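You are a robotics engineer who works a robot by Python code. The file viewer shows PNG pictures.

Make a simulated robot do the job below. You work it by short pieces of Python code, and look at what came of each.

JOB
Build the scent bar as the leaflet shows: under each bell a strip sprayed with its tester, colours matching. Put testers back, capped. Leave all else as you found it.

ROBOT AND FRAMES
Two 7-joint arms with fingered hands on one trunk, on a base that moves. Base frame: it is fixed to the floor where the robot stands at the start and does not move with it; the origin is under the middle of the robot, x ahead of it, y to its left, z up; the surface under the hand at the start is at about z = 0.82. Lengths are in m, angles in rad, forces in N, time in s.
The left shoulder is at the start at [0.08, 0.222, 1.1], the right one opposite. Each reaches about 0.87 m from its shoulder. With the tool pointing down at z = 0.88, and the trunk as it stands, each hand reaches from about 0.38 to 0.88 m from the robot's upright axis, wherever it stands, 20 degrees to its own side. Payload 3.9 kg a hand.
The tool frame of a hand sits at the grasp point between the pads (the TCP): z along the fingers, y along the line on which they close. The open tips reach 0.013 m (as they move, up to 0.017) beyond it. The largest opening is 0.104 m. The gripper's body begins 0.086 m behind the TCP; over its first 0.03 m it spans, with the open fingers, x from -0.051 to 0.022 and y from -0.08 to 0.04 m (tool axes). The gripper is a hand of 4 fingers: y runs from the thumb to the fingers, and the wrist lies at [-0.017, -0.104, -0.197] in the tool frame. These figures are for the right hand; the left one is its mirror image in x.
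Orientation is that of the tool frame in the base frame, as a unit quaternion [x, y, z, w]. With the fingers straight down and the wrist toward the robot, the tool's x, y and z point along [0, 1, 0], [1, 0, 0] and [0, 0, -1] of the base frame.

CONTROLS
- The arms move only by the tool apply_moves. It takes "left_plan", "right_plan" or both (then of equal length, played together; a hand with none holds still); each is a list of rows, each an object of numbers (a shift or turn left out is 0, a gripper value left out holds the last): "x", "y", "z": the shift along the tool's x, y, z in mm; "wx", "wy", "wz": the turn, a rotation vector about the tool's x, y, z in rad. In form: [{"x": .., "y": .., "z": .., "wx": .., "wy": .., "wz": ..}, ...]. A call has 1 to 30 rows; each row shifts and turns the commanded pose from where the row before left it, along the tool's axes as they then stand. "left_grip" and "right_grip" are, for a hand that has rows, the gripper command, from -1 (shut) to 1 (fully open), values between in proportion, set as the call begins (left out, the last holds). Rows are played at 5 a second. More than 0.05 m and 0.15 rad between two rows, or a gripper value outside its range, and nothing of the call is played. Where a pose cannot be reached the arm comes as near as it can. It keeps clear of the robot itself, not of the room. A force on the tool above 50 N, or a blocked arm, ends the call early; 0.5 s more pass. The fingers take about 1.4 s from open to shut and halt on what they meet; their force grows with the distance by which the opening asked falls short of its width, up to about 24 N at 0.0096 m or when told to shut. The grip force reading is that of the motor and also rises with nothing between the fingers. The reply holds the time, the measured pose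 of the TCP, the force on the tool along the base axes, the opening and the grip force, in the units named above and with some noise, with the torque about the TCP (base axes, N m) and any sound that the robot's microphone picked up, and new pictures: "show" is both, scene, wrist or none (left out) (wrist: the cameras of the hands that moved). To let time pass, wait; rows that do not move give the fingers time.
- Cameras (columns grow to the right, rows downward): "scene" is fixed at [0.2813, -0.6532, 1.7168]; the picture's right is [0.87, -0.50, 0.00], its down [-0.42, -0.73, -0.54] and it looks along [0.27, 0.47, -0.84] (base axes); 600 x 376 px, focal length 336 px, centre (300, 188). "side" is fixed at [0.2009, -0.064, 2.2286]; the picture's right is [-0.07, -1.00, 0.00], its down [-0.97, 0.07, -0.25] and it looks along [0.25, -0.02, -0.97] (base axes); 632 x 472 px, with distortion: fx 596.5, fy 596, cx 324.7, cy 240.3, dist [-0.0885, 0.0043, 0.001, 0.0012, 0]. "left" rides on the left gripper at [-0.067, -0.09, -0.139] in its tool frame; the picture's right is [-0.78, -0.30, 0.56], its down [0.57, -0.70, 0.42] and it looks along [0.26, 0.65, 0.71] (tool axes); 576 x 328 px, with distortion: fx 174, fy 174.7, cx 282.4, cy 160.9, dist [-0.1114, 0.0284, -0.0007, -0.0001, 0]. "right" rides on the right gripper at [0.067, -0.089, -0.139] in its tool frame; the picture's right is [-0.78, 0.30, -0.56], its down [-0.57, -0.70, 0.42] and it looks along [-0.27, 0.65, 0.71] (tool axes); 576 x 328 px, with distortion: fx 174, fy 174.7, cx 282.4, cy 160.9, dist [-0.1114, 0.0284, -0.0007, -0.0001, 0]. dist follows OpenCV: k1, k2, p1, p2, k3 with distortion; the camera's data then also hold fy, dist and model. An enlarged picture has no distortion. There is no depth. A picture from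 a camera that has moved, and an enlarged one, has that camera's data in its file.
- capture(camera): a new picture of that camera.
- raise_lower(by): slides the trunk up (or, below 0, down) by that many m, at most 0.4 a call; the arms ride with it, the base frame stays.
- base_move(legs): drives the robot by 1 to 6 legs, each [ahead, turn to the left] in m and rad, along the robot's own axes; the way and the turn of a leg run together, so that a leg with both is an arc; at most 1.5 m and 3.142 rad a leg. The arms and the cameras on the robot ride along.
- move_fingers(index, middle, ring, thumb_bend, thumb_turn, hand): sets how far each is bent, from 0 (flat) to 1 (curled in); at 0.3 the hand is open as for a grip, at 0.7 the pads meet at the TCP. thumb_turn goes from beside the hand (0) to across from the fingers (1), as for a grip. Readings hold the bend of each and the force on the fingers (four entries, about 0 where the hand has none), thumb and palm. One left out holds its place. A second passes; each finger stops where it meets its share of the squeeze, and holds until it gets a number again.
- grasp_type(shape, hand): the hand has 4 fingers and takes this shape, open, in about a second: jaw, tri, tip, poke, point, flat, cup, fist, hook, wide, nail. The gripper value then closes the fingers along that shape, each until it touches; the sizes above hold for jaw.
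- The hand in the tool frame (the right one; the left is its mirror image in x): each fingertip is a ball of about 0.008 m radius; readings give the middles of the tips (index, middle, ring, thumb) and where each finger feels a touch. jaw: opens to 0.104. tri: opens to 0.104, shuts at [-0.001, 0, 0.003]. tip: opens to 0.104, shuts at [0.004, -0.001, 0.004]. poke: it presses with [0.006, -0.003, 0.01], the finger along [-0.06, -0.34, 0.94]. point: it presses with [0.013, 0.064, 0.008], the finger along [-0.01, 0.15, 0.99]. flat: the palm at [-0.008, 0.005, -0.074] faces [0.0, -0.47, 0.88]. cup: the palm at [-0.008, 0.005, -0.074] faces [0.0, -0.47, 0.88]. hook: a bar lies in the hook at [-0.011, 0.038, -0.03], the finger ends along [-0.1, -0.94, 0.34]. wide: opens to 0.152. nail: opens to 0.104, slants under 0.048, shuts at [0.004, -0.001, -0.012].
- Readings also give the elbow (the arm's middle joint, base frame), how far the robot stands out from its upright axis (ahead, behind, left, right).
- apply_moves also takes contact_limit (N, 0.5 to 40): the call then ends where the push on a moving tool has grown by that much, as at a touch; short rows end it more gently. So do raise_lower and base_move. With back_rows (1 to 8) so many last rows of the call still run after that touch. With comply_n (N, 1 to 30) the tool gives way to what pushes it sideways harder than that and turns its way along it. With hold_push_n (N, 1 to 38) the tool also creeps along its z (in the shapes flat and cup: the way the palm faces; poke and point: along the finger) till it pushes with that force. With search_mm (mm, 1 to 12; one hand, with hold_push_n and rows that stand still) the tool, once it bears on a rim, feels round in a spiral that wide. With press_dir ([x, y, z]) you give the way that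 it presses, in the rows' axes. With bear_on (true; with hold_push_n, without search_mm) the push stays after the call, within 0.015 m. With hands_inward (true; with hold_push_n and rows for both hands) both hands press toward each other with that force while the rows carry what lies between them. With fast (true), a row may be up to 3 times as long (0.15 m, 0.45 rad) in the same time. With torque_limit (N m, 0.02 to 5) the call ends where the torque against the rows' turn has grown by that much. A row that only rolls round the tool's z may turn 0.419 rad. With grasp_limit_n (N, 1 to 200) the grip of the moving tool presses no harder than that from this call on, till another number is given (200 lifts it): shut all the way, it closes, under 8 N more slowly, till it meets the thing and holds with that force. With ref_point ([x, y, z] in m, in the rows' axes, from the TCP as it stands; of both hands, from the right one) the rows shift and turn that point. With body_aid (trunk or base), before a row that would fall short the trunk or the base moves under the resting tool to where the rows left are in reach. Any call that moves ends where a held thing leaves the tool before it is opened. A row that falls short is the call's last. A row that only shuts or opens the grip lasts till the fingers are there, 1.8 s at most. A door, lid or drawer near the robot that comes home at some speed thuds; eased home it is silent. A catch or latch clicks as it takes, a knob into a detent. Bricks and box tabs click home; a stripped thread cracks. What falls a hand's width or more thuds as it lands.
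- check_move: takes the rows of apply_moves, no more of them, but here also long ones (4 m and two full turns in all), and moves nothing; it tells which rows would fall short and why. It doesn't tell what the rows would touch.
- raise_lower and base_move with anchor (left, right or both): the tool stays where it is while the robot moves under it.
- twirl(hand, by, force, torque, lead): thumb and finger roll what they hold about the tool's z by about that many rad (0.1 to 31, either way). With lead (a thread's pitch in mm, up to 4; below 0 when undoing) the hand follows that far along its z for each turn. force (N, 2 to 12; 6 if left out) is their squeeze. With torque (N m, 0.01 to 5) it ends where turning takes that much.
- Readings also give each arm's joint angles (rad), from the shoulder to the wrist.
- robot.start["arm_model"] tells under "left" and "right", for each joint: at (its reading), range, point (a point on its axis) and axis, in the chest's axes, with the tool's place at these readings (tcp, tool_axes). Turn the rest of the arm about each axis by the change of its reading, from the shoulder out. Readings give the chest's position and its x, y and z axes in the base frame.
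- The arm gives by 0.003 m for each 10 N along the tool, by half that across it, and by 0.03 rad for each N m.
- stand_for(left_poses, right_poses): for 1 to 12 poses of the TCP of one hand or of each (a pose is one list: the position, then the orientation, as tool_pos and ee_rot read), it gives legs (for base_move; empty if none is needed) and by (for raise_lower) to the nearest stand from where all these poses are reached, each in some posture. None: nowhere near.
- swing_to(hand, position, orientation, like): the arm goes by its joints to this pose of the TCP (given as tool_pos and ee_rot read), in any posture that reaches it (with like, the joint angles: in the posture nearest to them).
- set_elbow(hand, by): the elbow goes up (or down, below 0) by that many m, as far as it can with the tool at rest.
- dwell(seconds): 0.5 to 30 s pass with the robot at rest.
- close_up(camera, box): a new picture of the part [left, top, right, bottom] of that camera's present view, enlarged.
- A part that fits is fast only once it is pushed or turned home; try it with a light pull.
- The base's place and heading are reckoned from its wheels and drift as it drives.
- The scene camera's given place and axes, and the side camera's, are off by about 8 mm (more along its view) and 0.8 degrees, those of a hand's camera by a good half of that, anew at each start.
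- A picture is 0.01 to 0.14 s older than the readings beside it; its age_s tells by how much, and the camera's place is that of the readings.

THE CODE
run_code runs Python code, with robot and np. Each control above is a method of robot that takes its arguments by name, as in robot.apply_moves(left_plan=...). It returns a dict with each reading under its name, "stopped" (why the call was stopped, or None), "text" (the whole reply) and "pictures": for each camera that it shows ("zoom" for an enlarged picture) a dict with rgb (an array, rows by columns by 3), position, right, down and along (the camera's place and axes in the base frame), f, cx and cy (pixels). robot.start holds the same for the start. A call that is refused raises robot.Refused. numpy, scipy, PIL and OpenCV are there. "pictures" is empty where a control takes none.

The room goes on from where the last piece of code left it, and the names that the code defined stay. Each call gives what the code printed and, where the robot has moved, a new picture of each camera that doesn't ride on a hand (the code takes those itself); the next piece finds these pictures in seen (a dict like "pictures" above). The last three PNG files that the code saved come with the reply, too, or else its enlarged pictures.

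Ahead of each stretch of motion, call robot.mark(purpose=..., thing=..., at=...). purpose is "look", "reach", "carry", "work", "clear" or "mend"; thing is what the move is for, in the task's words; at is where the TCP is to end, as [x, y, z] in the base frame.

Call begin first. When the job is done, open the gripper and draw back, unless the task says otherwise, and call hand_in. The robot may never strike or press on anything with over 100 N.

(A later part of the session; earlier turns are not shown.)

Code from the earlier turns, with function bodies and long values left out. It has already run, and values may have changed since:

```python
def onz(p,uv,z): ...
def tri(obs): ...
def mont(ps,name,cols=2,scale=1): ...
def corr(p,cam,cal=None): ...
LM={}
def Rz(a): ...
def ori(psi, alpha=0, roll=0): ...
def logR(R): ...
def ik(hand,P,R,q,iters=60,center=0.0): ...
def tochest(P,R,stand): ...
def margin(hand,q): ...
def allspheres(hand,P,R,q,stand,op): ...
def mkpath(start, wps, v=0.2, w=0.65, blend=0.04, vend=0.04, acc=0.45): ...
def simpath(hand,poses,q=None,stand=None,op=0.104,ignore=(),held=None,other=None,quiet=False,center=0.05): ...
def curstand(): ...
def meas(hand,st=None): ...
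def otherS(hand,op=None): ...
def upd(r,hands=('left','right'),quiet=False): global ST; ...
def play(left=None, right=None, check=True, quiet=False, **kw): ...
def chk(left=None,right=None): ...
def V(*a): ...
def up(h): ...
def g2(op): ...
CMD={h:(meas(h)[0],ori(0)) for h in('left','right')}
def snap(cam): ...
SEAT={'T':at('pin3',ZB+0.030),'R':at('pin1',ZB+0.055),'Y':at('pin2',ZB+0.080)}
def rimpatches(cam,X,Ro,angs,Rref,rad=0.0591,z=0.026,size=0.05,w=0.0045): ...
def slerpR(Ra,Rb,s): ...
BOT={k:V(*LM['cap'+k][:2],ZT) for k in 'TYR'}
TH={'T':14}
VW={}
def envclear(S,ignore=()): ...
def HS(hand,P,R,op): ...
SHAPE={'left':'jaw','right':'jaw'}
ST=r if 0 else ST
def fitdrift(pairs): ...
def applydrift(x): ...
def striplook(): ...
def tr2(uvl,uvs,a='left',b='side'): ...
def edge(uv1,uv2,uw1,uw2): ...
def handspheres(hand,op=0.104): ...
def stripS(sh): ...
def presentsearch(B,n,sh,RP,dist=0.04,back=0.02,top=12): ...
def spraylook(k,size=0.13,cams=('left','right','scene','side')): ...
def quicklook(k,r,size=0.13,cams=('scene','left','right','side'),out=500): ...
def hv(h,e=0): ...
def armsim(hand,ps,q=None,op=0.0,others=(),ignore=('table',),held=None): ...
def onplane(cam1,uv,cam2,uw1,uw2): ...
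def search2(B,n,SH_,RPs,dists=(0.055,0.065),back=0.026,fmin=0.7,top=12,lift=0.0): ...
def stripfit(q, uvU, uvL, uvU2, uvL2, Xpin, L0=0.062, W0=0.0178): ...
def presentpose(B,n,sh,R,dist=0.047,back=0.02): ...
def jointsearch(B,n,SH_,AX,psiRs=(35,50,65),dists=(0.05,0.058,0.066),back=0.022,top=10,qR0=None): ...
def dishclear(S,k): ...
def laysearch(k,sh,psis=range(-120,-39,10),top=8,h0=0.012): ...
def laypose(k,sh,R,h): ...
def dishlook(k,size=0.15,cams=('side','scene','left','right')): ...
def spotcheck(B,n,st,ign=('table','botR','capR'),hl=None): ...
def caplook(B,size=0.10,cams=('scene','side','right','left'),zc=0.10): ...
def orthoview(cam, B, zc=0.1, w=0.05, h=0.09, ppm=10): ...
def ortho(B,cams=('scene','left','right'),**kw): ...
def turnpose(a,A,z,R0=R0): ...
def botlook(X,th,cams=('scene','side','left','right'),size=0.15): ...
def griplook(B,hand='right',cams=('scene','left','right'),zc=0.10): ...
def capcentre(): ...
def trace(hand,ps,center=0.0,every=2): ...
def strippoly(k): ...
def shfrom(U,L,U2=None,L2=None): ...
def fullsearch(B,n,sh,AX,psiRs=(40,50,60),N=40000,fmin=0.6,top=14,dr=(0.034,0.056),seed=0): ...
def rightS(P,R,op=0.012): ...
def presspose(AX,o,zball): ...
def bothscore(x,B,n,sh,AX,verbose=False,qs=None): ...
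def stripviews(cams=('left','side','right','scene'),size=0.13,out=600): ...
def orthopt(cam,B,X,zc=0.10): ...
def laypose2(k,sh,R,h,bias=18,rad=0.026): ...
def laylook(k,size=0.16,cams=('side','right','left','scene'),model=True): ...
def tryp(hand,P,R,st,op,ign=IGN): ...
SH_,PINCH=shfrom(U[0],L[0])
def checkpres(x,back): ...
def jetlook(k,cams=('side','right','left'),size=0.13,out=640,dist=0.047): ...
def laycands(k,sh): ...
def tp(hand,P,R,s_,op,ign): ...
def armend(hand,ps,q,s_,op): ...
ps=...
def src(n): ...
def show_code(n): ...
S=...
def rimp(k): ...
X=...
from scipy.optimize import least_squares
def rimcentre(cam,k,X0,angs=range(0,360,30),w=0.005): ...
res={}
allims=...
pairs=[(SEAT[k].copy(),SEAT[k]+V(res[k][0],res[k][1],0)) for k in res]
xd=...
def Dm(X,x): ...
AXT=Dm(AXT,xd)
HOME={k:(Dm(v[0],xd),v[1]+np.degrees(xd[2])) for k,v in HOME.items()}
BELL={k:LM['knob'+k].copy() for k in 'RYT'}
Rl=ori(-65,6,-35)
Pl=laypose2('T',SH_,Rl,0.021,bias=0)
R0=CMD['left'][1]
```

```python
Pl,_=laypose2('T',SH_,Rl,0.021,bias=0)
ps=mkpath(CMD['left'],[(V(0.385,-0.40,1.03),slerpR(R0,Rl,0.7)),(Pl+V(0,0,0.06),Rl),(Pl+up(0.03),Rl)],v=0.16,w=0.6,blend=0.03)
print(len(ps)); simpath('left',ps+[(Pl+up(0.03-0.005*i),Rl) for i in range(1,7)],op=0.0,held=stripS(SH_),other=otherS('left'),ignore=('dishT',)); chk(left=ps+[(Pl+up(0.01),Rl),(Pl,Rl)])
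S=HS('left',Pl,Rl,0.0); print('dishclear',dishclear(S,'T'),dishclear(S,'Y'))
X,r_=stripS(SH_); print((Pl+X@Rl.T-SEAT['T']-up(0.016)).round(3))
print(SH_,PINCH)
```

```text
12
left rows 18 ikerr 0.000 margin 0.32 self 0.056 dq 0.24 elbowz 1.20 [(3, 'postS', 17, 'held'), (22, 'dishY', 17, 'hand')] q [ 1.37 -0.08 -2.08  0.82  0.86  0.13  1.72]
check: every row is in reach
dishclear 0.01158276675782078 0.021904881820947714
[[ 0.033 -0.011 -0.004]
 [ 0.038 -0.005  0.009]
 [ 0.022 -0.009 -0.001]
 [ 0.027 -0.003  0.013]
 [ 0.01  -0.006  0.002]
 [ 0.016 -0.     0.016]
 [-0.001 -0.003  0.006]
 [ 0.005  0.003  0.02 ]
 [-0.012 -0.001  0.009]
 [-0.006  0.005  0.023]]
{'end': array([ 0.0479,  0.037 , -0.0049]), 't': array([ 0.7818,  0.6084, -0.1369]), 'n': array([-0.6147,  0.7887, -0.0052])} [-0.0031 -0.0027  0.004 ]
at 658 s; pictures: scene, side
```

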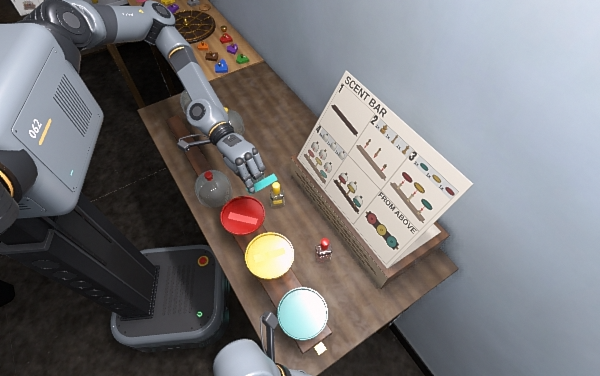

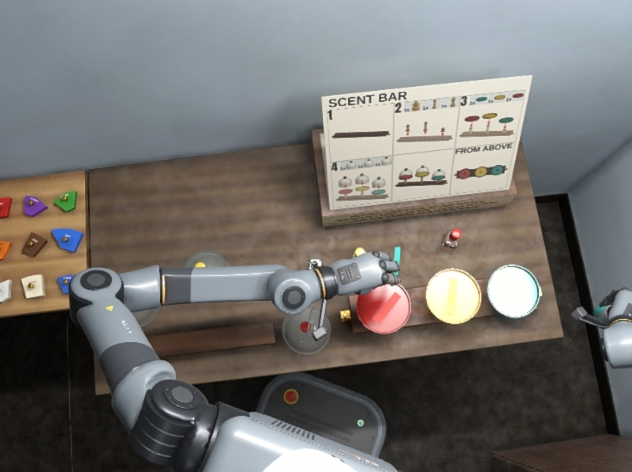

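```python
robot.mark(purpose='carry',thing='teal strip',at=Pl.round(4).tolist())
play(left=ps)
laylook('T')
print(ST['left_joint angles'],ST['left_elbow'],ST['left_gripper_force'])
Pm,Rm=meas('left'); S=allspheres('left',Pm-up(0.03),Rm,np.array(ST['left_joint angles']),curstand(),0.0); print(envclear(S,('dishT','postS')))
```

```text
t 660.7 stopped: None {'right_touch': [[0.0053, 0.008, 0.0023], [-0.0062, 0.0063, 0.0038], None, [0.0007, -0.012, 0.002]], "left joints allow a turn about the tool's z of": [0.349, -0.349]}
  left [ 0.3701 -0.4938  0.938 ] dcmd [1.5 0.1 1.3] [-0.  -0.2 -0. ] F [-0.2, 0.3, 0.3] T [0.01, -0.01, 0.0] op 0.0002 gf 3.0 ff [0.0, 0.1, 0.1, 0.0, 0.0, 0.0] 
     q [1.386, -0.01, -2.0, 0.853, 0.4, 0.134, 2.121] elbow [0.3687, -0.023, 1.2351] chestz 1.3136
[1.386, -0.01, -2.0, 0.853, 0.4, 0.134, 2.121] [0.3687, -0.023, 1.2351] 3.0
(np.float64(0.02285920239053143), 'dishY')
at 661 s; pictures: scene, side, b.png
```

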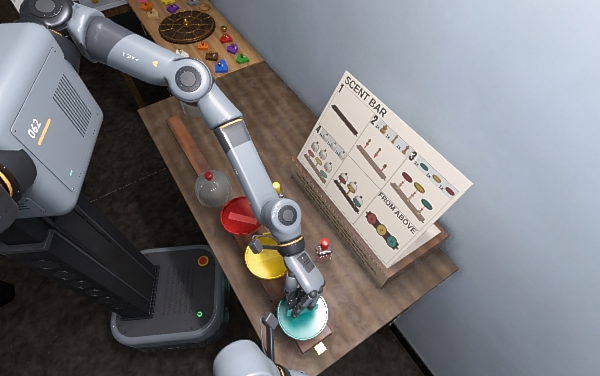

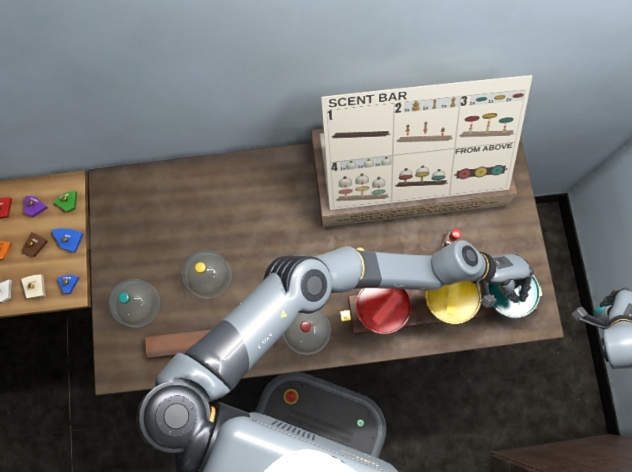

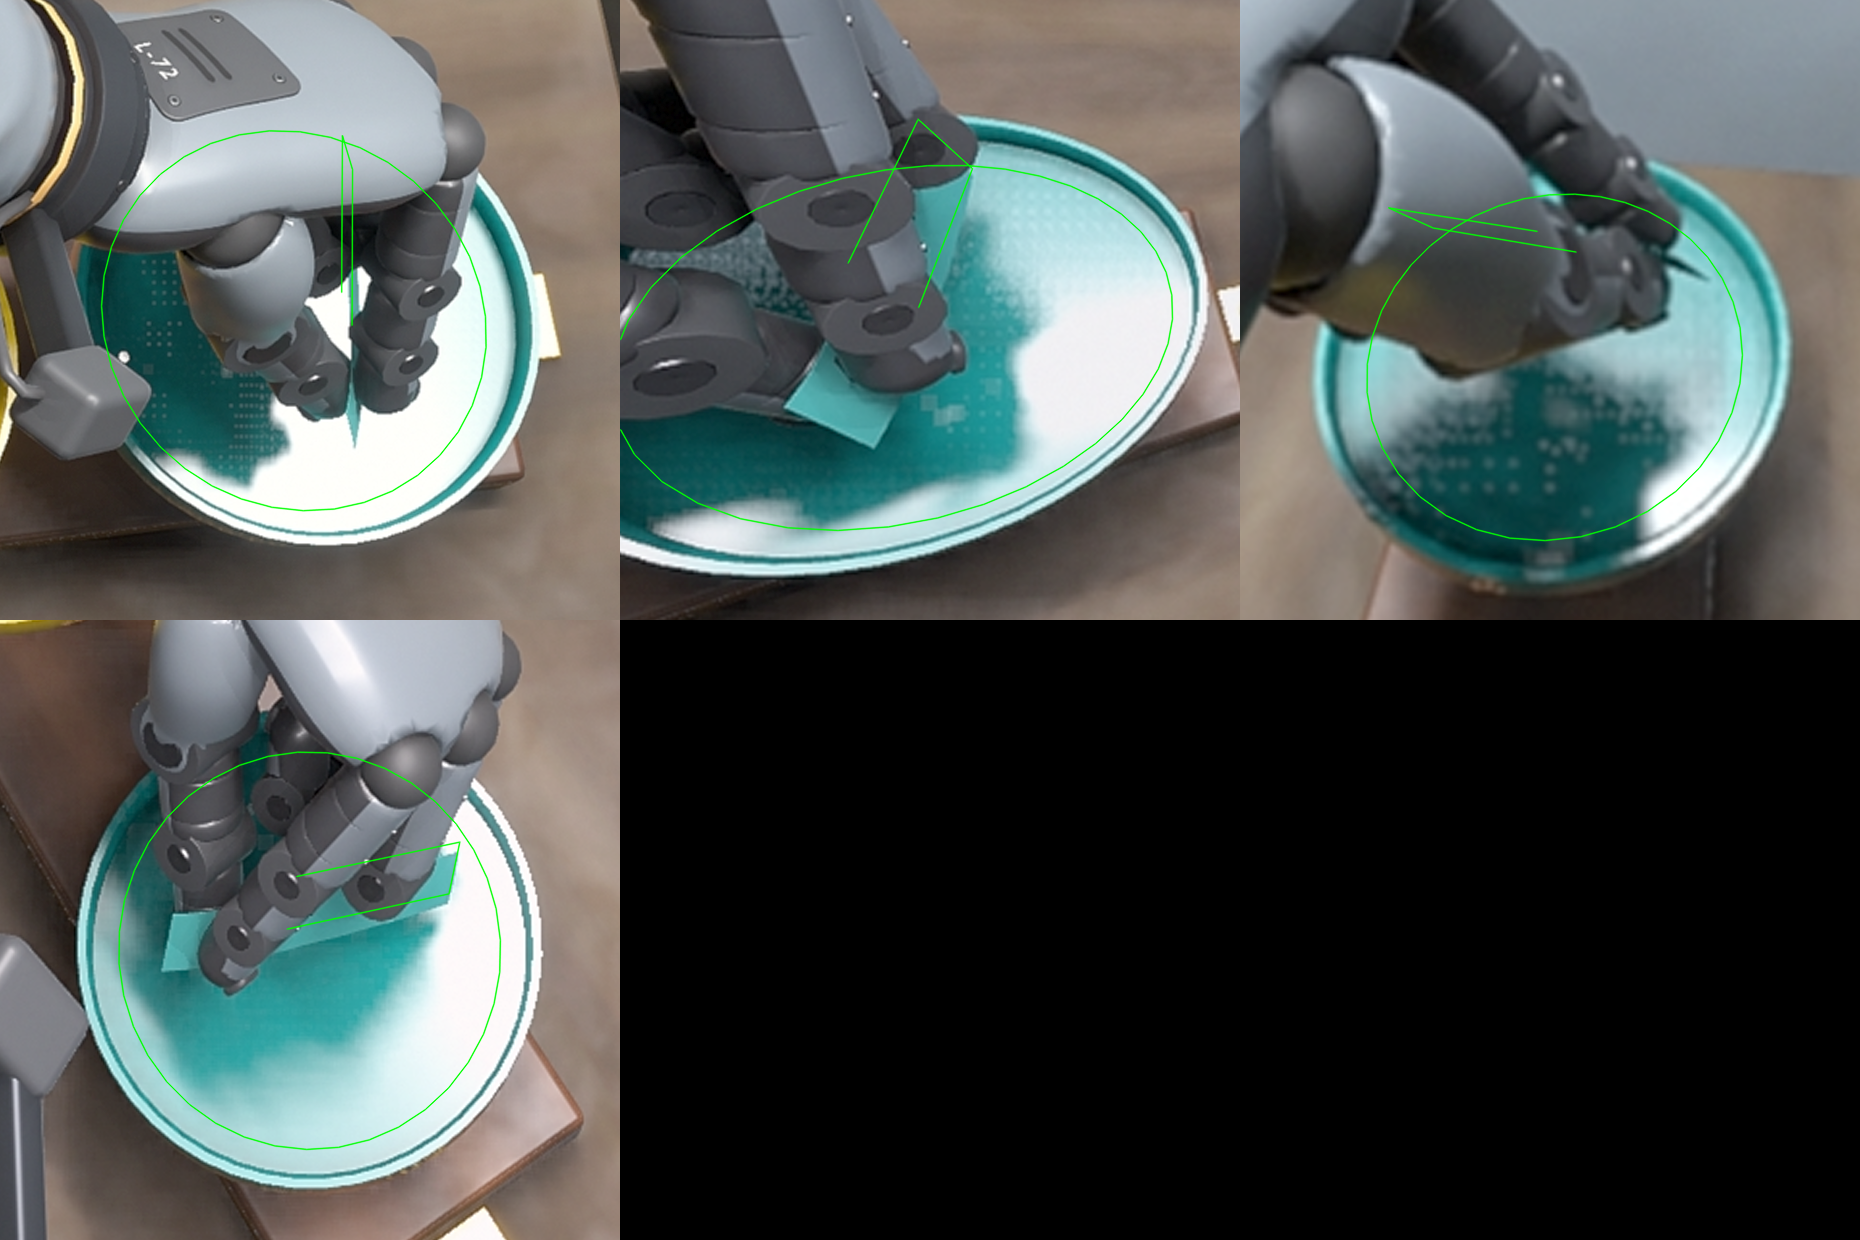

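```python
rows=[(Pl+up(h),Rl) for h in (0.024,0.018,0.012,0.007,0.003,0.0)]
r=play(left=rows,contact_limit=2.5)
if ST['stopped']: CMD['left']=meas('left')
laylook('T')
Pm,Rm=meas('left'); print('dishclear',dishclear(HS('left',Pm,Rm,0.0),'T'))
```

```text
t 662.4 stopped: None {'right_touch': [[0.0046, 0.0073, 0.0042], [-0.007, 0.0069, 0.0048], None, [0.0001, -0.0108, 0.0031]], "left joints allow a turn about the tool's z of": [0.175, -0.349]}
  left [ 0.3701 -0.4959  0.9069] dcmd [ 1.5 -2.   0.2] [-0.  -0.2 -0. ] F [-0.7, -0.2, -0.5] T [0.01, -0.01, 0.02] op 0.0002 gf 2.8 ff [0.0, 0.0, 0.1, 0.1, 0.0, 0.0] 
     q [1.307, -0.098, -2.042, 0.691, 0.429, 0.194, 2.082] elbow [0.3479, -0.0303, 1.2082] chestz 1.3136
dishclear 0.011754528474883792
at 662 s; pictures: scene, side, b.png
```

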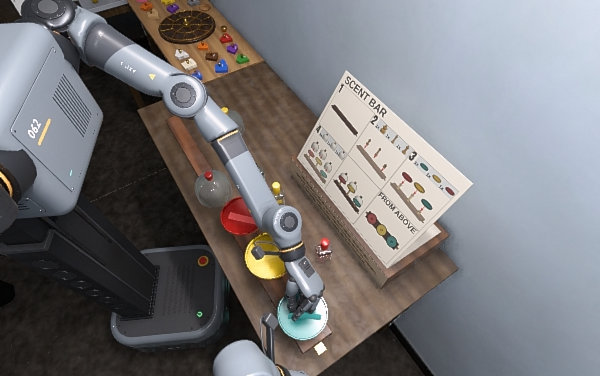

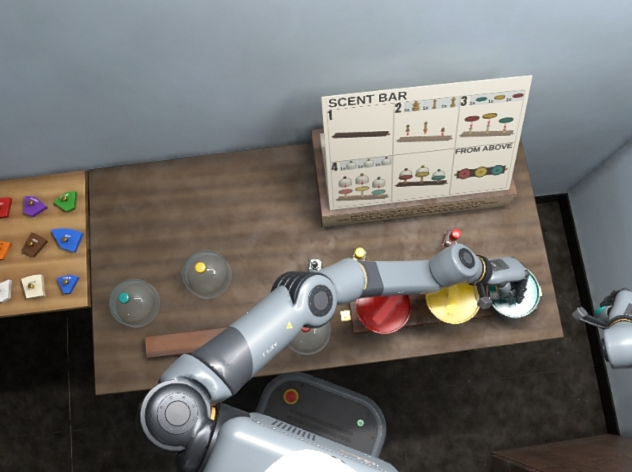

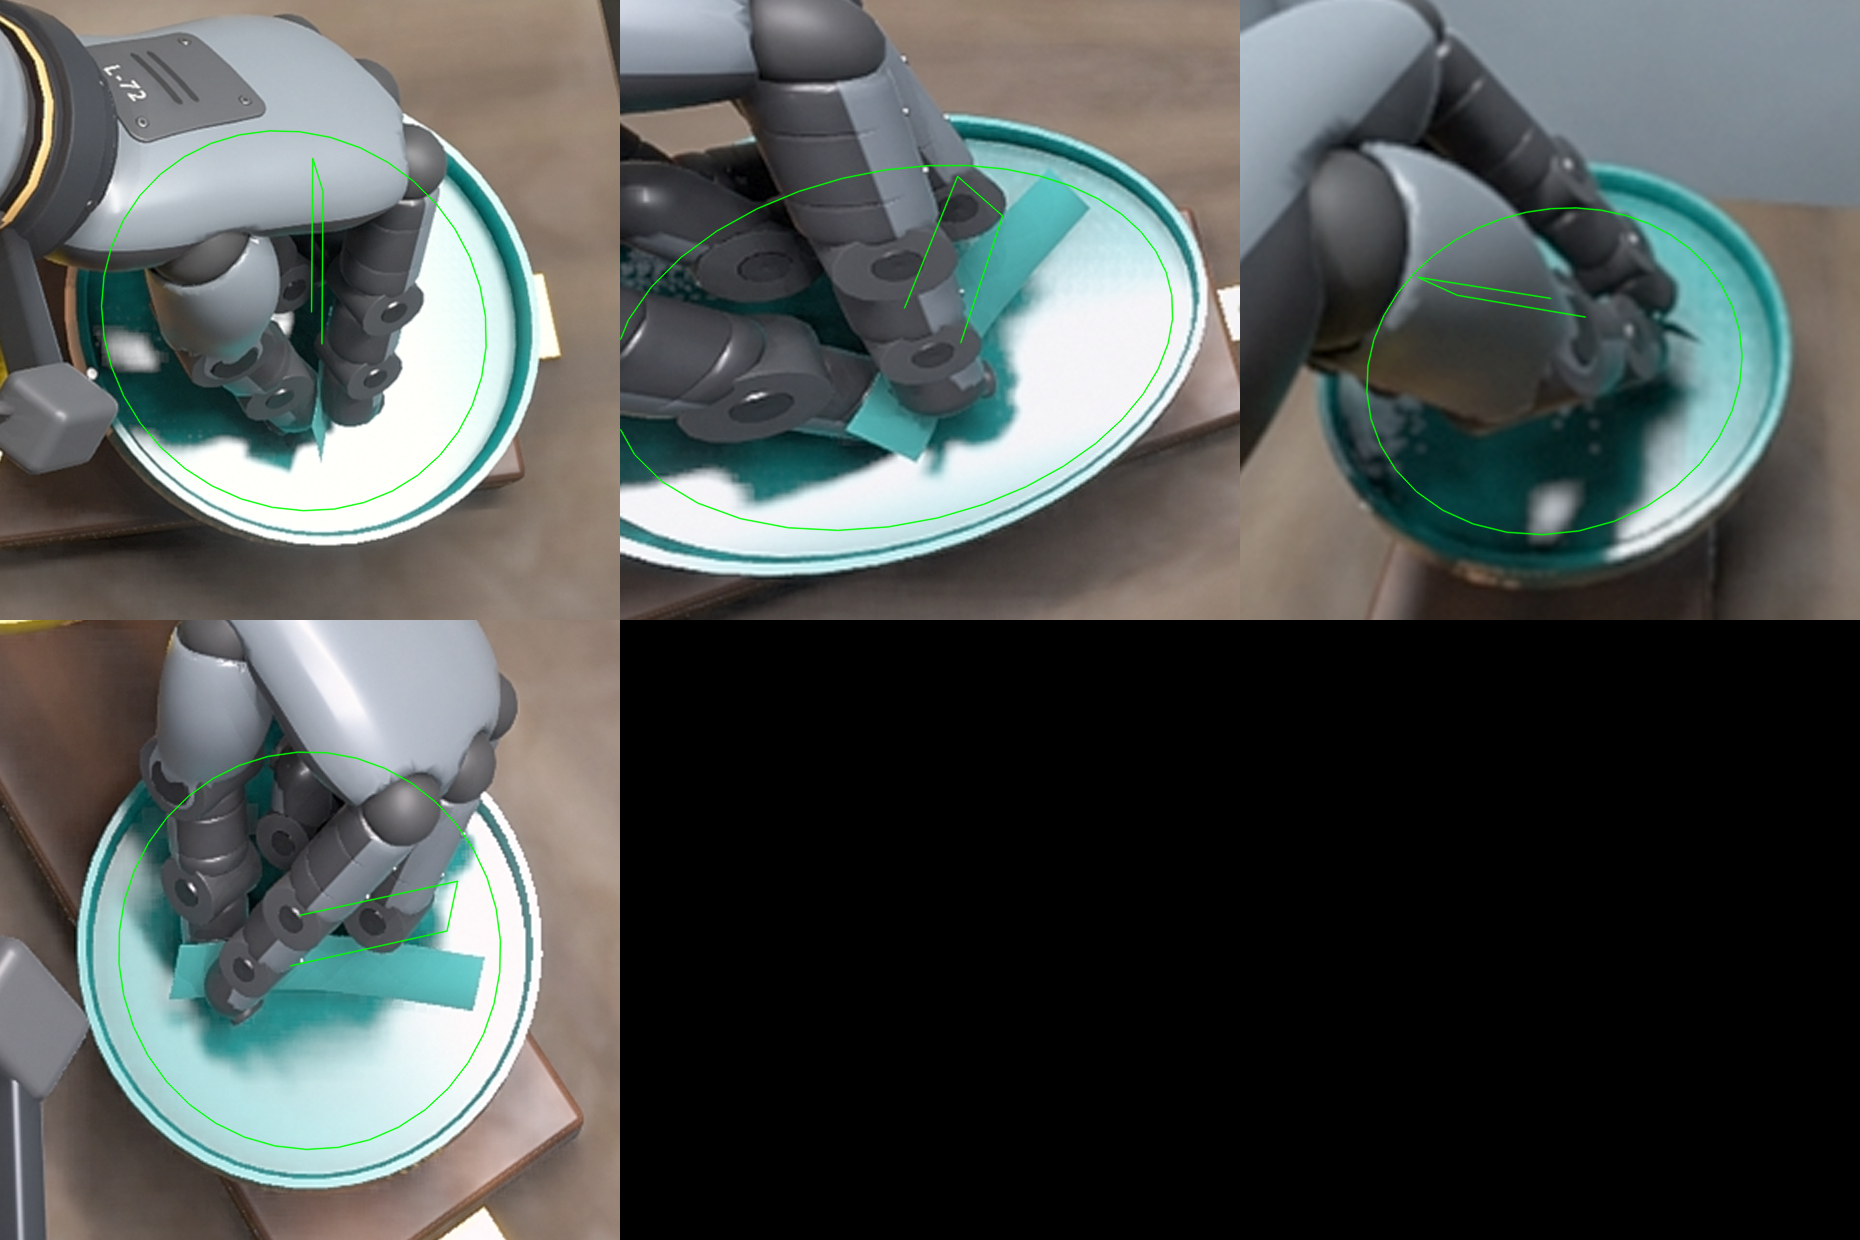

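```python
qs=corr(VW['p','scene'],'scene'); qr=corr(VW['p','right'],'right')
for a,b in(((484,337),(431,169)),((474,390),(469,208)),((180,325),(228,429)),((171,378),(298,461))):
    X=tri([(qs,a),(qr,b)]); X=X[0] if isinstance(X,tuple) else X
    d=X-SEAT['T']-up(0.016); print(d.round(4),round(np.hypot(*d[:2]),4))
```

```text
[ 0.0354 -0.0275  0.0198] 0.0448
[ 0.0294 -0.0345  0.0032] 0.0453
[-0.0334  0.008   0.0412] 0.0343
[-0.0393  0.0022  0.0202] 0.0393
at 662 s; pictures: none, as the robot has not moved
```

```python
robot.mark(purpose='clear',thing='teal strip',at=(Pl+V(0,0.012,0.04)).round(4).tolist())
P1=Pl+V(0.001,0.003,-0.002)
r=play(left=[(P1,Rl)]*3,left_grip=g2(0.014),contact_limit=3)
if ST['stopped']: CMD['left']=meas('left')
laylook('T',model=False)
```

```text
t 663.4 stopped: None {'left_mean force': [0.06, 0.1, 0.22], 'right_mean force': [0.06, 0.12, -0.65], 'right_touch': [[0.0044, 0.0079, 0.0036], [-0.0079, 0.0064, 0.0041], None, [-0.0001, -0.0122, 0.0035]], "left joints allow a turn about the tool's z of": [0.175, -0.349]}
  left [ 0.3704 -0.4931  0.9052] dcmd [ 0.8 -2.2  0.5] [-0.  -0.3 -0.1] F [0.3, 1.0, -0.3] T [0.01, -0.04, 0.02] op 0.0139 gf 0.1 ff [0.0, 0.1, 0.1, 0.0, 0.0, 0.0] 
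     q [1.3, -0.082, -2.026, 0.71, 0.419, 0.183, 2.068] elbow [0.352, -0.0277, 1.2119] chestz 1.3136
at 664 s; pictures: scene, side, b.png
```

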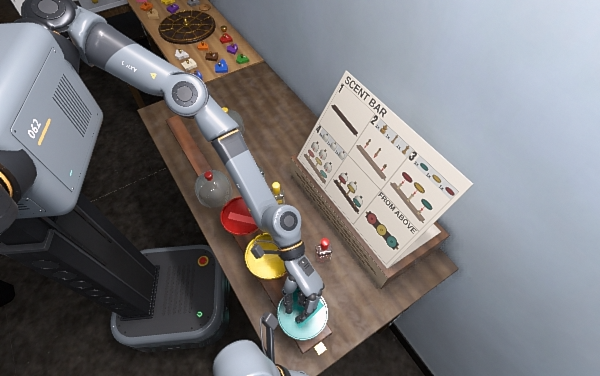

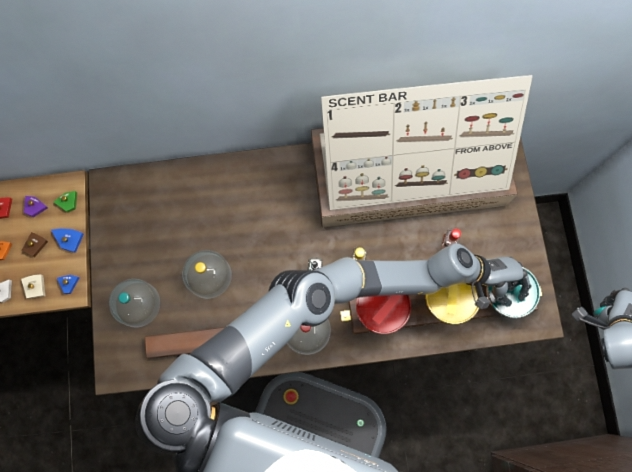

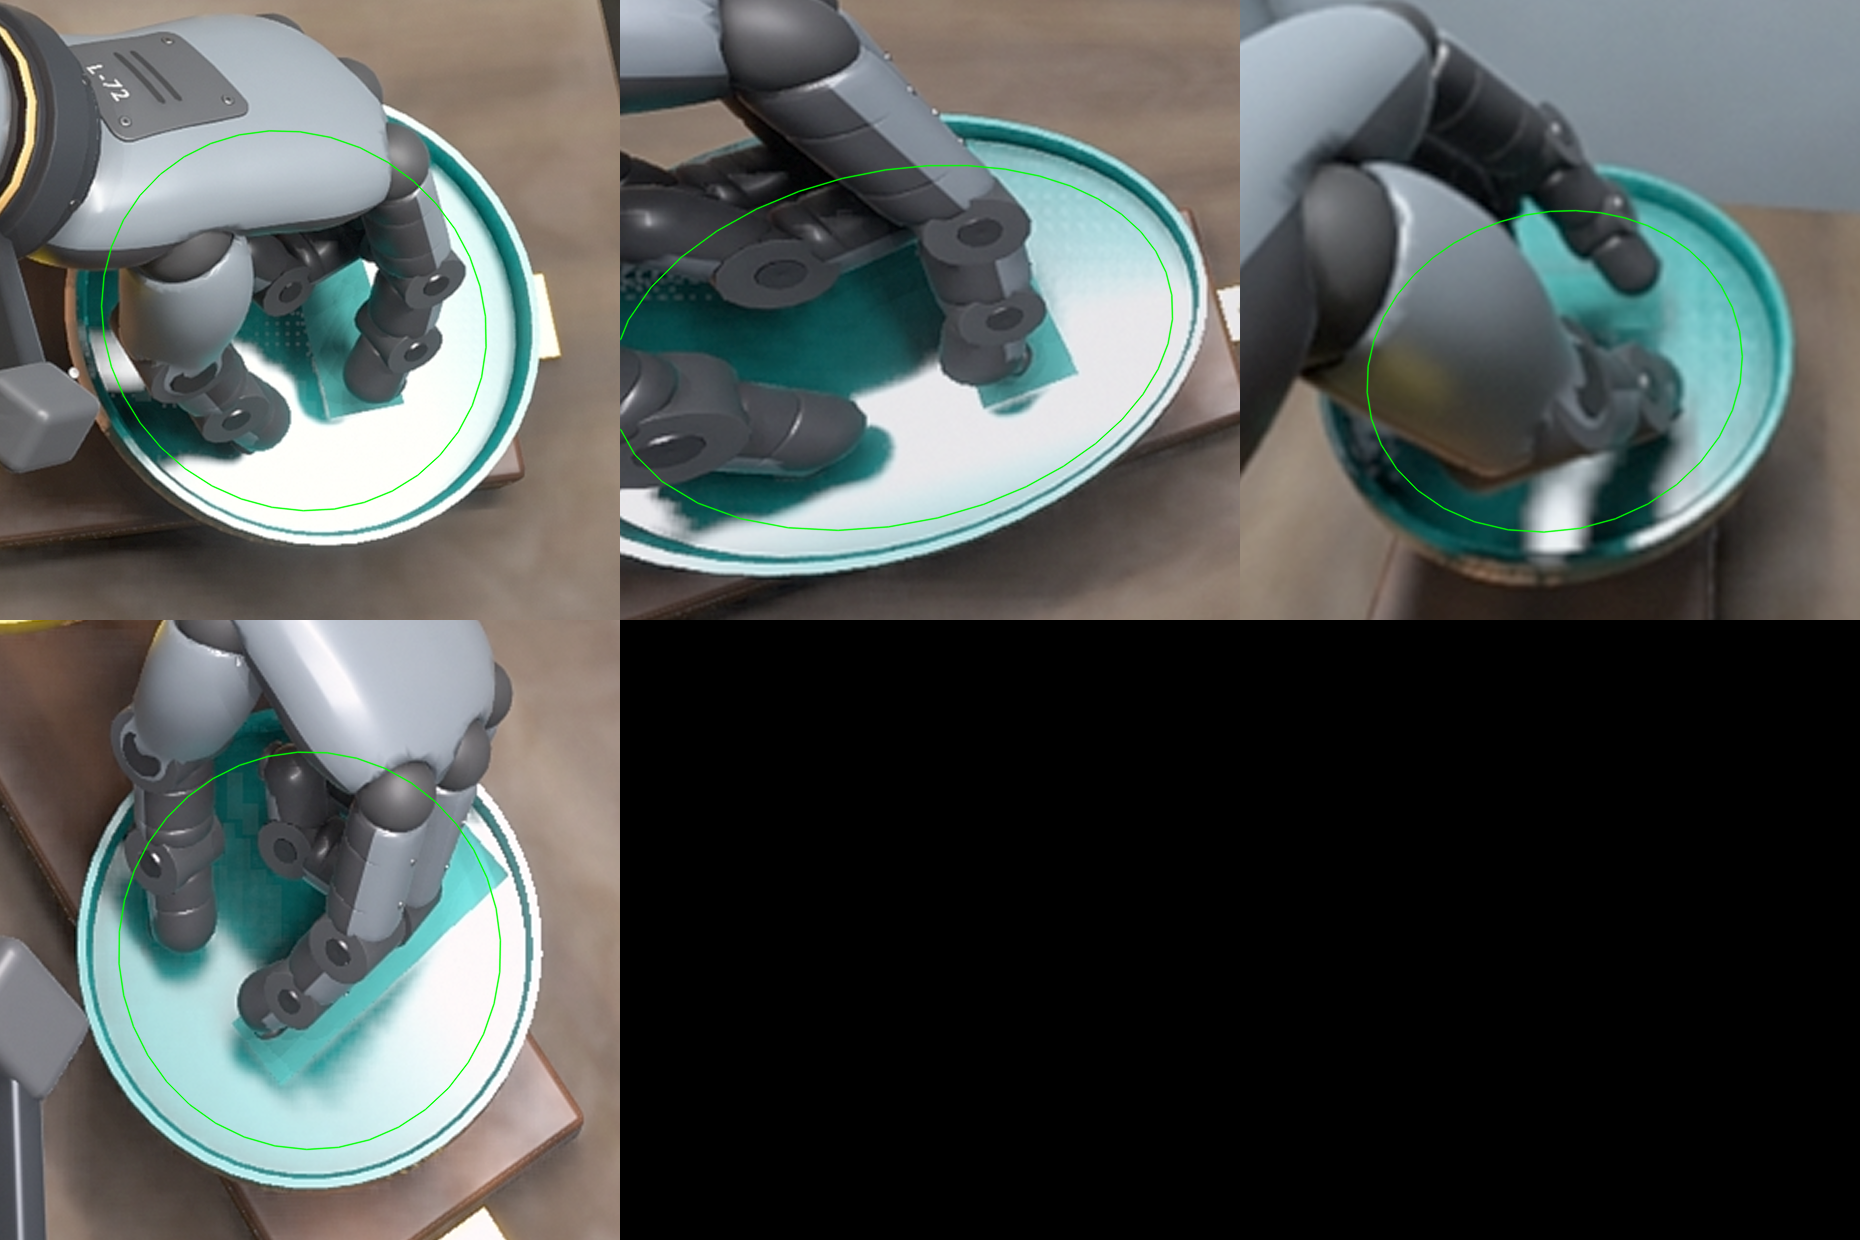

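```python
C=SEAT['T']+up(0.016)
qs=corr(VW['p','scene'],'scene'); qr=corr(VW['p','right'],'right'); qd=corr(VW['p','side'],'side')
for q,nm,uvs in((qs,'scene',[(508,256),(283,467),(233,404)]),(qr,'right',[(457,372),(366,408)]),(qd,'side',[(403,403),(332,419)])):
    for uv in uvs:
        d=onz(q,uv,C[2]+0.001)-C; print(nm,d.round(4),round(np.hypot(*d[:2]),4))
Pm,Rm=meas('left'); T=np.array(ST['left_fingertips']); print(T); print((Pm+T@Rm.T-C).round(4)); print(ST['left_bend'])
S=HS('left',Pm,Rm,0.014); print(dishclear(S,'T'),dishclear(S,'Y'))
print(SHAPE)
```

```text
scene [ 0.0544 -0.0105  0.001 ] 0.0554
scene [-0.0231 -0.0277  0.001 ] 0.0361
scene [-0.027  -0.0081  0.001 ] 0.0282
right [-0.021  -0.0252  0.001 ] 0.0328
right [-0.0254 -0.0065  0.001 ] 0.0262
side [-0.0237 -0.0252  0.001 ] 0.0346
side [-0.0269 -0.0063  0.001 ] 0.0276
[[-0.0083  0.0148  0.0036]
 [ 0.0109 -0.0043 -0.0464]
 [ 0.0304 -0.0072 -0.0542]
 [-0.0005 -0.0158  0.0033]]
[[-0.0189 -0.0103  0.0243]
 [ 0.0099  0.0298  0.0525]
 [ 0.0267  0.0416  0.0475]
 [-0.0274  0.0193  0.0174]]
[0.65, 0.93, 0.95, 0.66, 1.0]
0.009425358188414952 0.019618925824384646
{'left': 'tip', 'right': 'jaw'}
at 664 s; pictures: none, as the robot has not moved
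```

```python
tipP=V(-0.0072,0.0044,0.0035)
bias=V(0.001,-0.001,0)
def pokeat(x,y,h): return (C+V(x,y,h)+bias-Rl@tipP,Rl)
Pa=pokeat(0.012,-0.009,0.030); Pb=pokeat(0.012,-0.009,0.007); Pc=pokeat(-0.001,-0.002,0.007)
print(Pa[0],CMD['left'][0])
for p in(Pa,Pb,Pc):
    S=HS('left',p[0],p[1],0.0); print(dishclear(S,'T'),dishclear(S,'Y'),envclear(S,('dishT','postS')))
chk(left=[Pa,Pb,Pc])
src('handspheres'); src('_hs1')
```

```text
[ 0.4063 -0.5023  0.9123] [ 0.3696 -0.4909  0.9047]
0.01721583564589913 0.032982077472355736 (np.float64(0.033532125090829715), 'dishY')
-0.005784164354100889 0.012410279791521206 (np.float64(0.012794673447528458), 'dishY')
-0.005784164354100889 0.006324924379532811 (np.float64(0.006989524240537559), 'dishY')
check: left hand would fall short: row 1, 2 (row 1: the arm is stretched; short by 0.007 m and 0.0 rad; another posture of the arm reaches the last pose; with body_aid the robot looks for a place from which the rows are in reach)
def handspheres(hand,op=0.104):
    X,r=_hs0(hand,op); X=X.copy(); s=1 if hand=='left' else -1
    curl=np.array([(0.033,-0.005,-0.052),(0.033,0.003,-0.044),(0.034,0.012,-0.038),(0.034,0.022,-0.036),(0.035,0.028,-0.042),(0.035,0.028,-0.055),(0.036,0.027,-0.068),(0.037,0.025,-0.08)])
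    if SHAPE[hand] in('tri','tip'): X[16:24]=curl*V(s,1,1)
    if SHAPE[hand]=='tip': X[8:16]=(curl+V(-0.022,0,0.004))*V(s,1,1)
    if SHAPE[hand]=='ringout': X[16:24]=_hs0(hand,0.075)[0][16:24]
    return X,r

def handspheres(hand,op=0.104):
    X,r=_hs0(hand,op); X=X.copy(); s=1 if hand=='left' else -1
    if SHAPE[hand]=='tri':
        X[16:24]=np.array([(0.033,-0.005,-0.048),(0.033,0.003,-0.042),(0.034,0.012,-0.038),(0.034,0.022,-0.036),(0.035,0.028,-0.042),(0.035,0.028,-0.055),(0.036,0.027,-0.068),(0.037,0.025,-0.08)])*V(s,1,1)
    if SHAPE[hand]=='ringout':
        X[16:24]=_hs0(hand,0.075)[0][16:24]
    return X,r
at 664 s; pictures: scene, side
```

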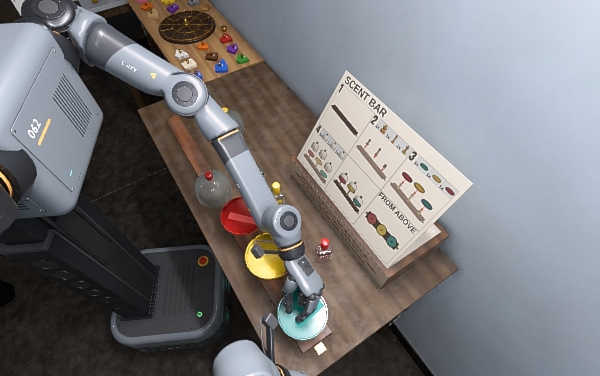

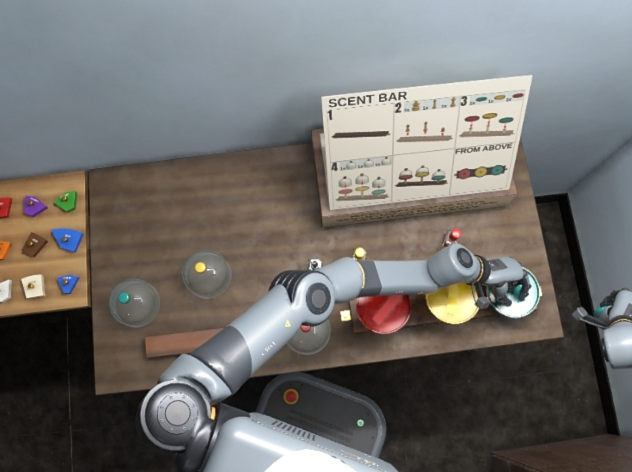

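```python
out=[]
q0=np.array(ST['left_joint angles']); st=curstand()
for psi in(-75,-65,-55):
  for al in(-5,0,6,12,20):
    for ro in(-35,-25,-15,-5,5):
        R=ori(psi,al,ro); w=9; m=9; ee=0; q=q0; el=9
        for x,y in((-0.012,-0.014),(-0.025,-0.008)):
            P=C+V(x,y,0.007)+bias-R@tipP
            q,e=ik('left',*tochest(P,R,st),q,30,0.02); ee=max(ee,e); m=min(m,margin('left',q)); el=min(el,q[3])
            w=min(w,envclear(allspheres('left',P,R,q,st,0.0),('dishT','postS','table','board'))[0])
        if ee<5e-4: out.append((round(w,3),round(m,2),round(el,2),psi,al,ro,round(np.degrees(np.linalg.norm(logR(Rl.T@R))))))
out.sort(key=lambda a:-min(a[0],0.025)-0.02*min(a[1],0.3)+a[6]*0.0002)
for o in out[:14]: print(o)
```

```text
(np.float64(0.033), np.float64(0.15), np.float64(0.78), -55, 6, -15, 22)
(np.float64(0.028), np.float64(0.03), np.float64(0.42), -55, 0, -25, 13)
(np.float64(0.029), np.float64(0.19), np.float64(0.78), -65, 12, -5, 31)
(np.float64(0.029), np.float64(0.18), np.float64(0.67), -75, 12, -5, 31)
(np.float64(0.033), np.float64(0.07), np.float64(0.62), -65, 6, -15, 20)
(np.float64(0.041), np.float64(0.05), np.float64(0.67), -55, 0, -15, 22)
(np.float64(0.03), np.float64(0.16), np.float64(0.81), -55, 12, -5, 33)
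(np.float64(0.019), np.float64(0.23), np.float64(0.73), -55, 6, -25, 14)
(np.float64(0.042), np.float64(0.06), np.float64(0.74), -65, 6, -5, 30)
(np.float64(0.035), np.float64(0.14), np.float64(0.75), -75, 12, 5, 41)
(np.float64(0.019), np.float64(0.12), np.float64(0.45), -65, 6, -25, 10)
(np.float64(0.036), np.float64(0.09), np.float64(0.79), -65, 12, 5, 40)
(np.float64(0.018), np.float64(0.24), np.float64(0.73), -65, 12, -15, 21)
(np.float64(0.018), np.float64(0.25), np.float64(0.81), -55, 12, -15, 24)
at 664 s; pictures: none, as the robot has not moved
```

```python
Rp=ori(-58,6,-17)
def pokeat(x,y,h): return (C+V(x,y,h)+bias-Rp@tipP,Rp)
Pa=pokeat(-0.012,-0.014,0.036)
ps=mkpath(CMD['left'],[(CMD['left'][0]+V(0.002,0,0.014),slerpR(Rl,Rp,0.3)),Pa],v=0.08,w=0.5,blend=0.01)
print([round(dishclear(HS('left',P,R,0.014),'T'),3) for P,R in ps])
chk(left=ps+[pokeat(-0.012,-0.014,0.006),pokeat(-0.025,-0.008,0.006)])
robot.mark(purpose='mend',thing='teal strip',at=pokeat(-0.025,-0.008,0.008)[0].round(4).tolist())
play(left=ps)
r=robot.grasp_type(shape='poke',hand='left'); upd(r,('left',))
Pm,Rm=meas('left'); T=np.array(ST['left_fingertips']); print(T); print((Pm+T@Rm.T-C).round(4))
laylook('T',model=False)
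```

```text
[np.float64(0.019), np.float64(0.023), np.float64(0.024), np.float64(0.024)]
check: every row is in reach
t 665.6 stopped: None {'right_touch': [[0.0056, 0.0083, 0.0047], [-0.0071, 0.0067, 0.0044], None, [0.0016, -0.0122, 0.0026]], "left joints allow a turn about the tool's z of": [0.524, 0.0]}
  left [ 0.3822 -0.5091  0.9223] dcmd [ 0.7 -2.4  1.5] [ 0.3 -0.4 -0.3] F [0.9, 0.0, -0.2] T [0.0, -0.03, -0.03] op 0.0134 gf 0.1 ff [0.1, 0.0, 0.0, 0.0, 0.0, 0.1] 
     q [1.602, -0.173, -2.25, 0.885, 0.735, -0.162, 2.058] elbow [0.3369, -0.0672, 1.2768] chestz 1.3111
t 667.2 stopped: None {'right_touch': [[0.0045, 0.0083, 0.0037], [-0.007, 0.0079, 0.0037], None, [-0.0001, -0.0122, 0.0025]]}
  left [ 0.3821 -0.509   0.9223] dcmd [ 0.6 -2.3  1.5] [ 0.1 -0.2 -0.4] F [-0.4, -0.4, 1.3] T [0.03, 0.01, 0.01] op 0.0 gf 0.0 ff [0.0, 0.0, 0.0, 0.1, 0.0, 0.0] 
     q [1.6, -0.173, -2.248, 0.885, 0.731, -0.162, 2.058] elbow [0.3369, -0.0672, 1.2768] chestz 1.3111
[[-0.0064 -0.0075 -0.0001]
 [ 0.0115 -0.0032 -0.0398]
 [ 0.03   -0.0071 -0.0494]
 [-0.0177  0.0031 -0.0341]]
[[-0.0156 -0.0061  0.0395]
 [ 0.0088  0.0088  0.0726]
 [ 0.0236  0.0236  0.076 ]
 [-0.0126 -0.0124  0.0762]]
at 667 s; pictures: scene, side, b.png
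```

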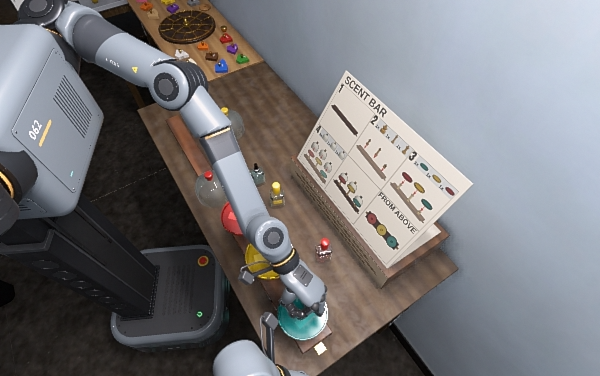

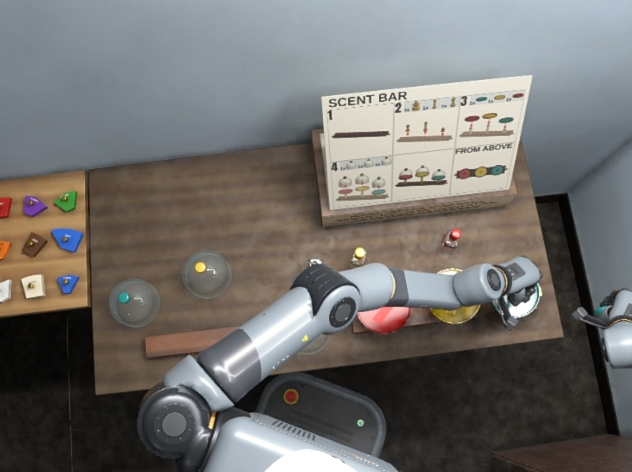

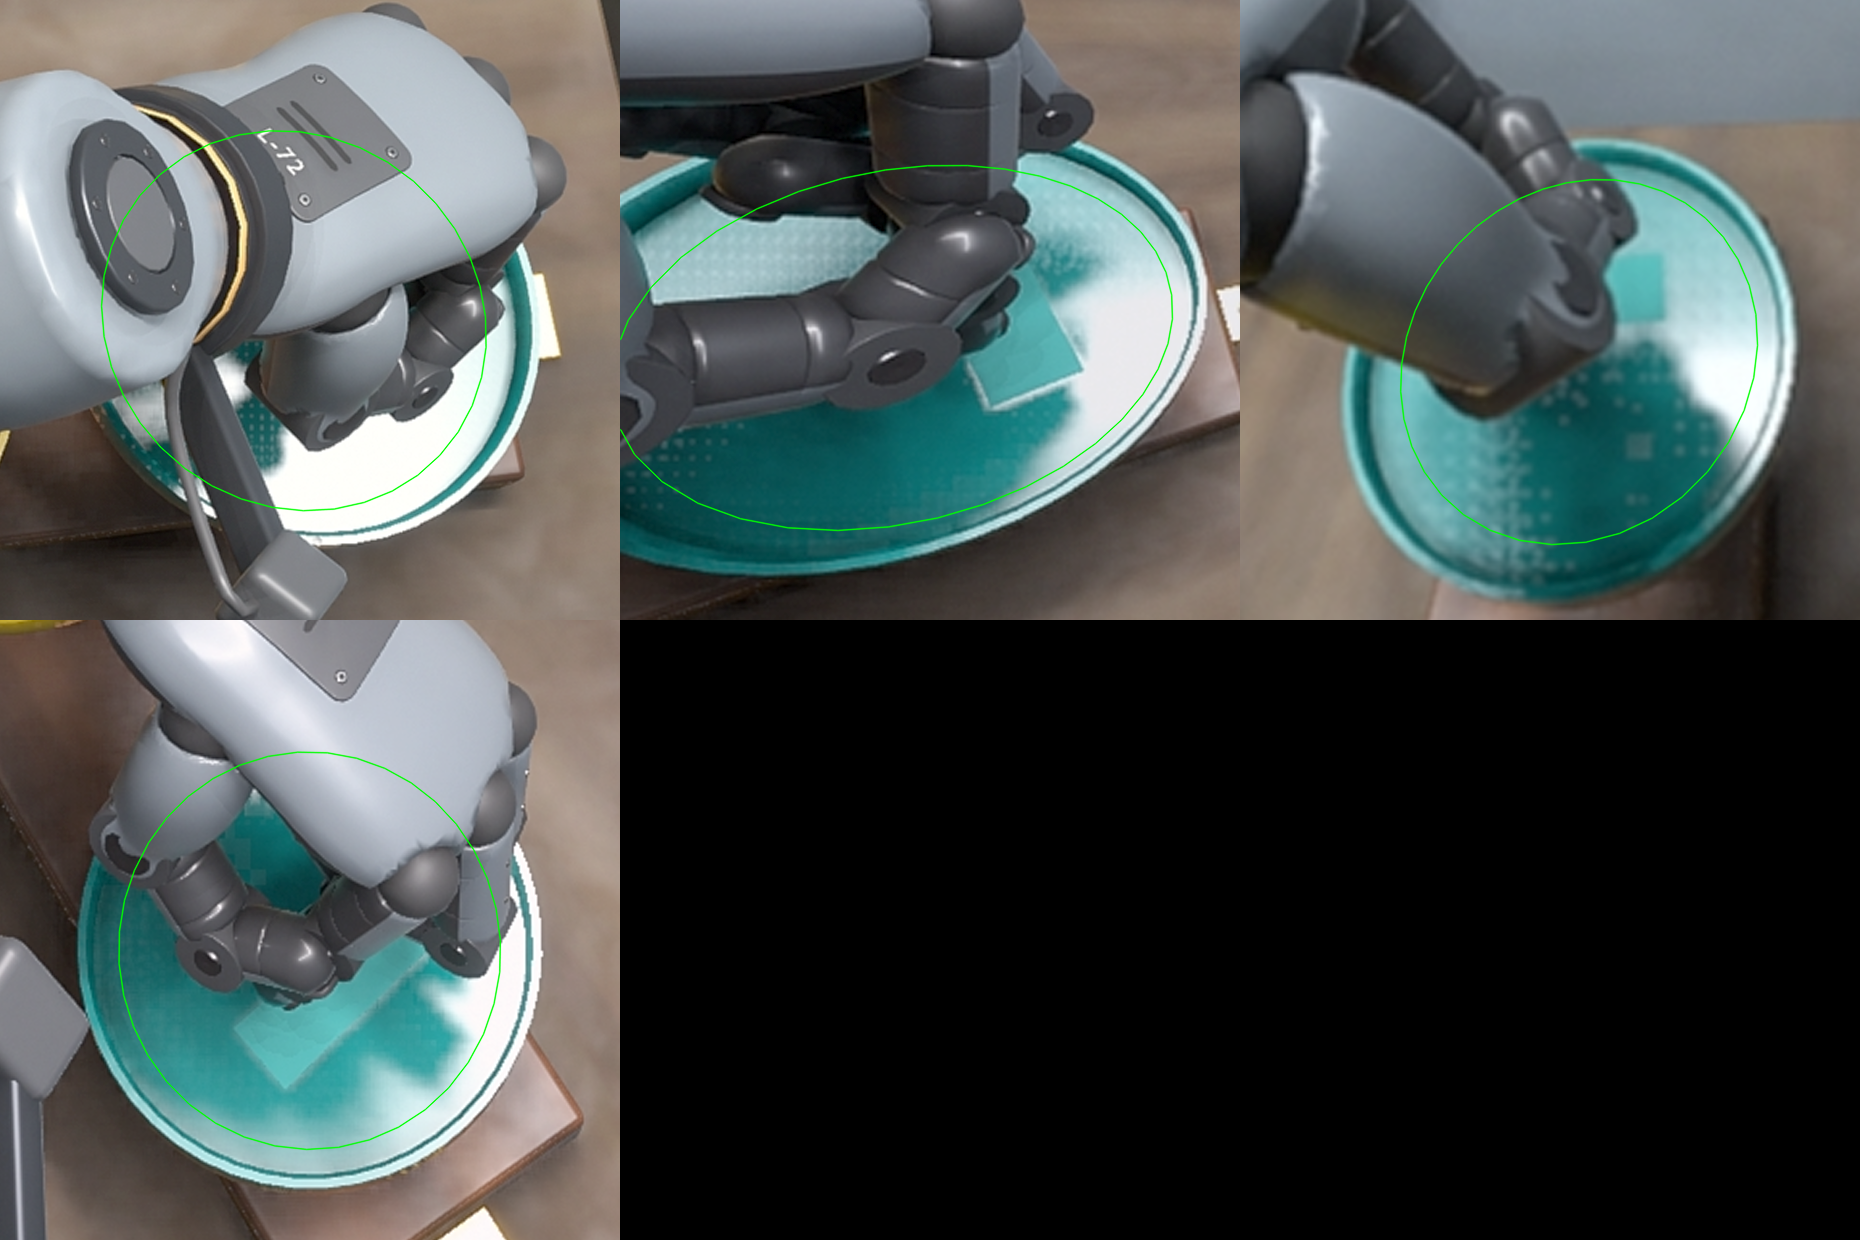

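```python
tipP=V(-0.0064,-0.0075,-0.0001); bias=V(0,0.002,0)
rows=[pokeat(-0.0125,-0.012,0.028),pokeat(-0.012,-0.014,0.020)]+[pokeat(-0.012,-0.014,h) for h in(0.016,0.013,0.011,0.009,0.007,0.005)]
chk(left=rows+[pokeat(-0.025,-0.008,0.006)])
print(envclear(HS('left',*pokeat(-0.025,-0.008,0.006),0.0),('dishT','postS','table','board')))
r=play(left=rows,contact_limit=1.5)
if ST['stopped']: CMD['left']=meas('left')
Pm,Rm=meas('left'); T=np.array(ST['left_fingertips']); print(T[0]); print((Pm+T@Rm.T-C).round(4)[0], ST.get('left_touch'))
laylook('T',model=False)
```

```text
check: every row is in reach
(np.float64(0.028223968525603493), 'dishY')
t 670.2 stopped: stopped in row 7 (left hand): the force on the tool changed by as much as was asked; the commanded pose now lies on the row's line, as far along as the tool got {'right_touch': [[0.0049, 0.0082, 0.0039], [-0.0075, 0.007, 0.0038], None, [0.0, -0.0113, 0.0038]], "left joints allow a turn about the tool's z of": [0.0, 0.0], 'stopped in row 7 (left hand)': "the force on the tool changed by as much as was asked; the commanded pose now lies on the row's line, as far along as the tool got"}
  left [ 0.3882 -0.5164  0.8949] dcmd [ 2.5 -1.6  7.1] [ 0.1 -0.3 -0.3] F [-0.2, 0.3, -0.1] T [0.01, 0.0, 0.01] op 0.0 gf 0.0 ff [0.0, 0.1, 0.1, 0.0, 0.0, 0.0] 
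     q [1.312, -0.244, -1.873, 0.66, 0.962, -0.312, 1.307] elbow [0.315, -0.0584, 1.2126] chestz 1.3113
[-0.0057 -0.0142 -0.0029]
[-0.0121 -0.007   0.0139] None
at 671 s; pictures: scene, side, b.png
```

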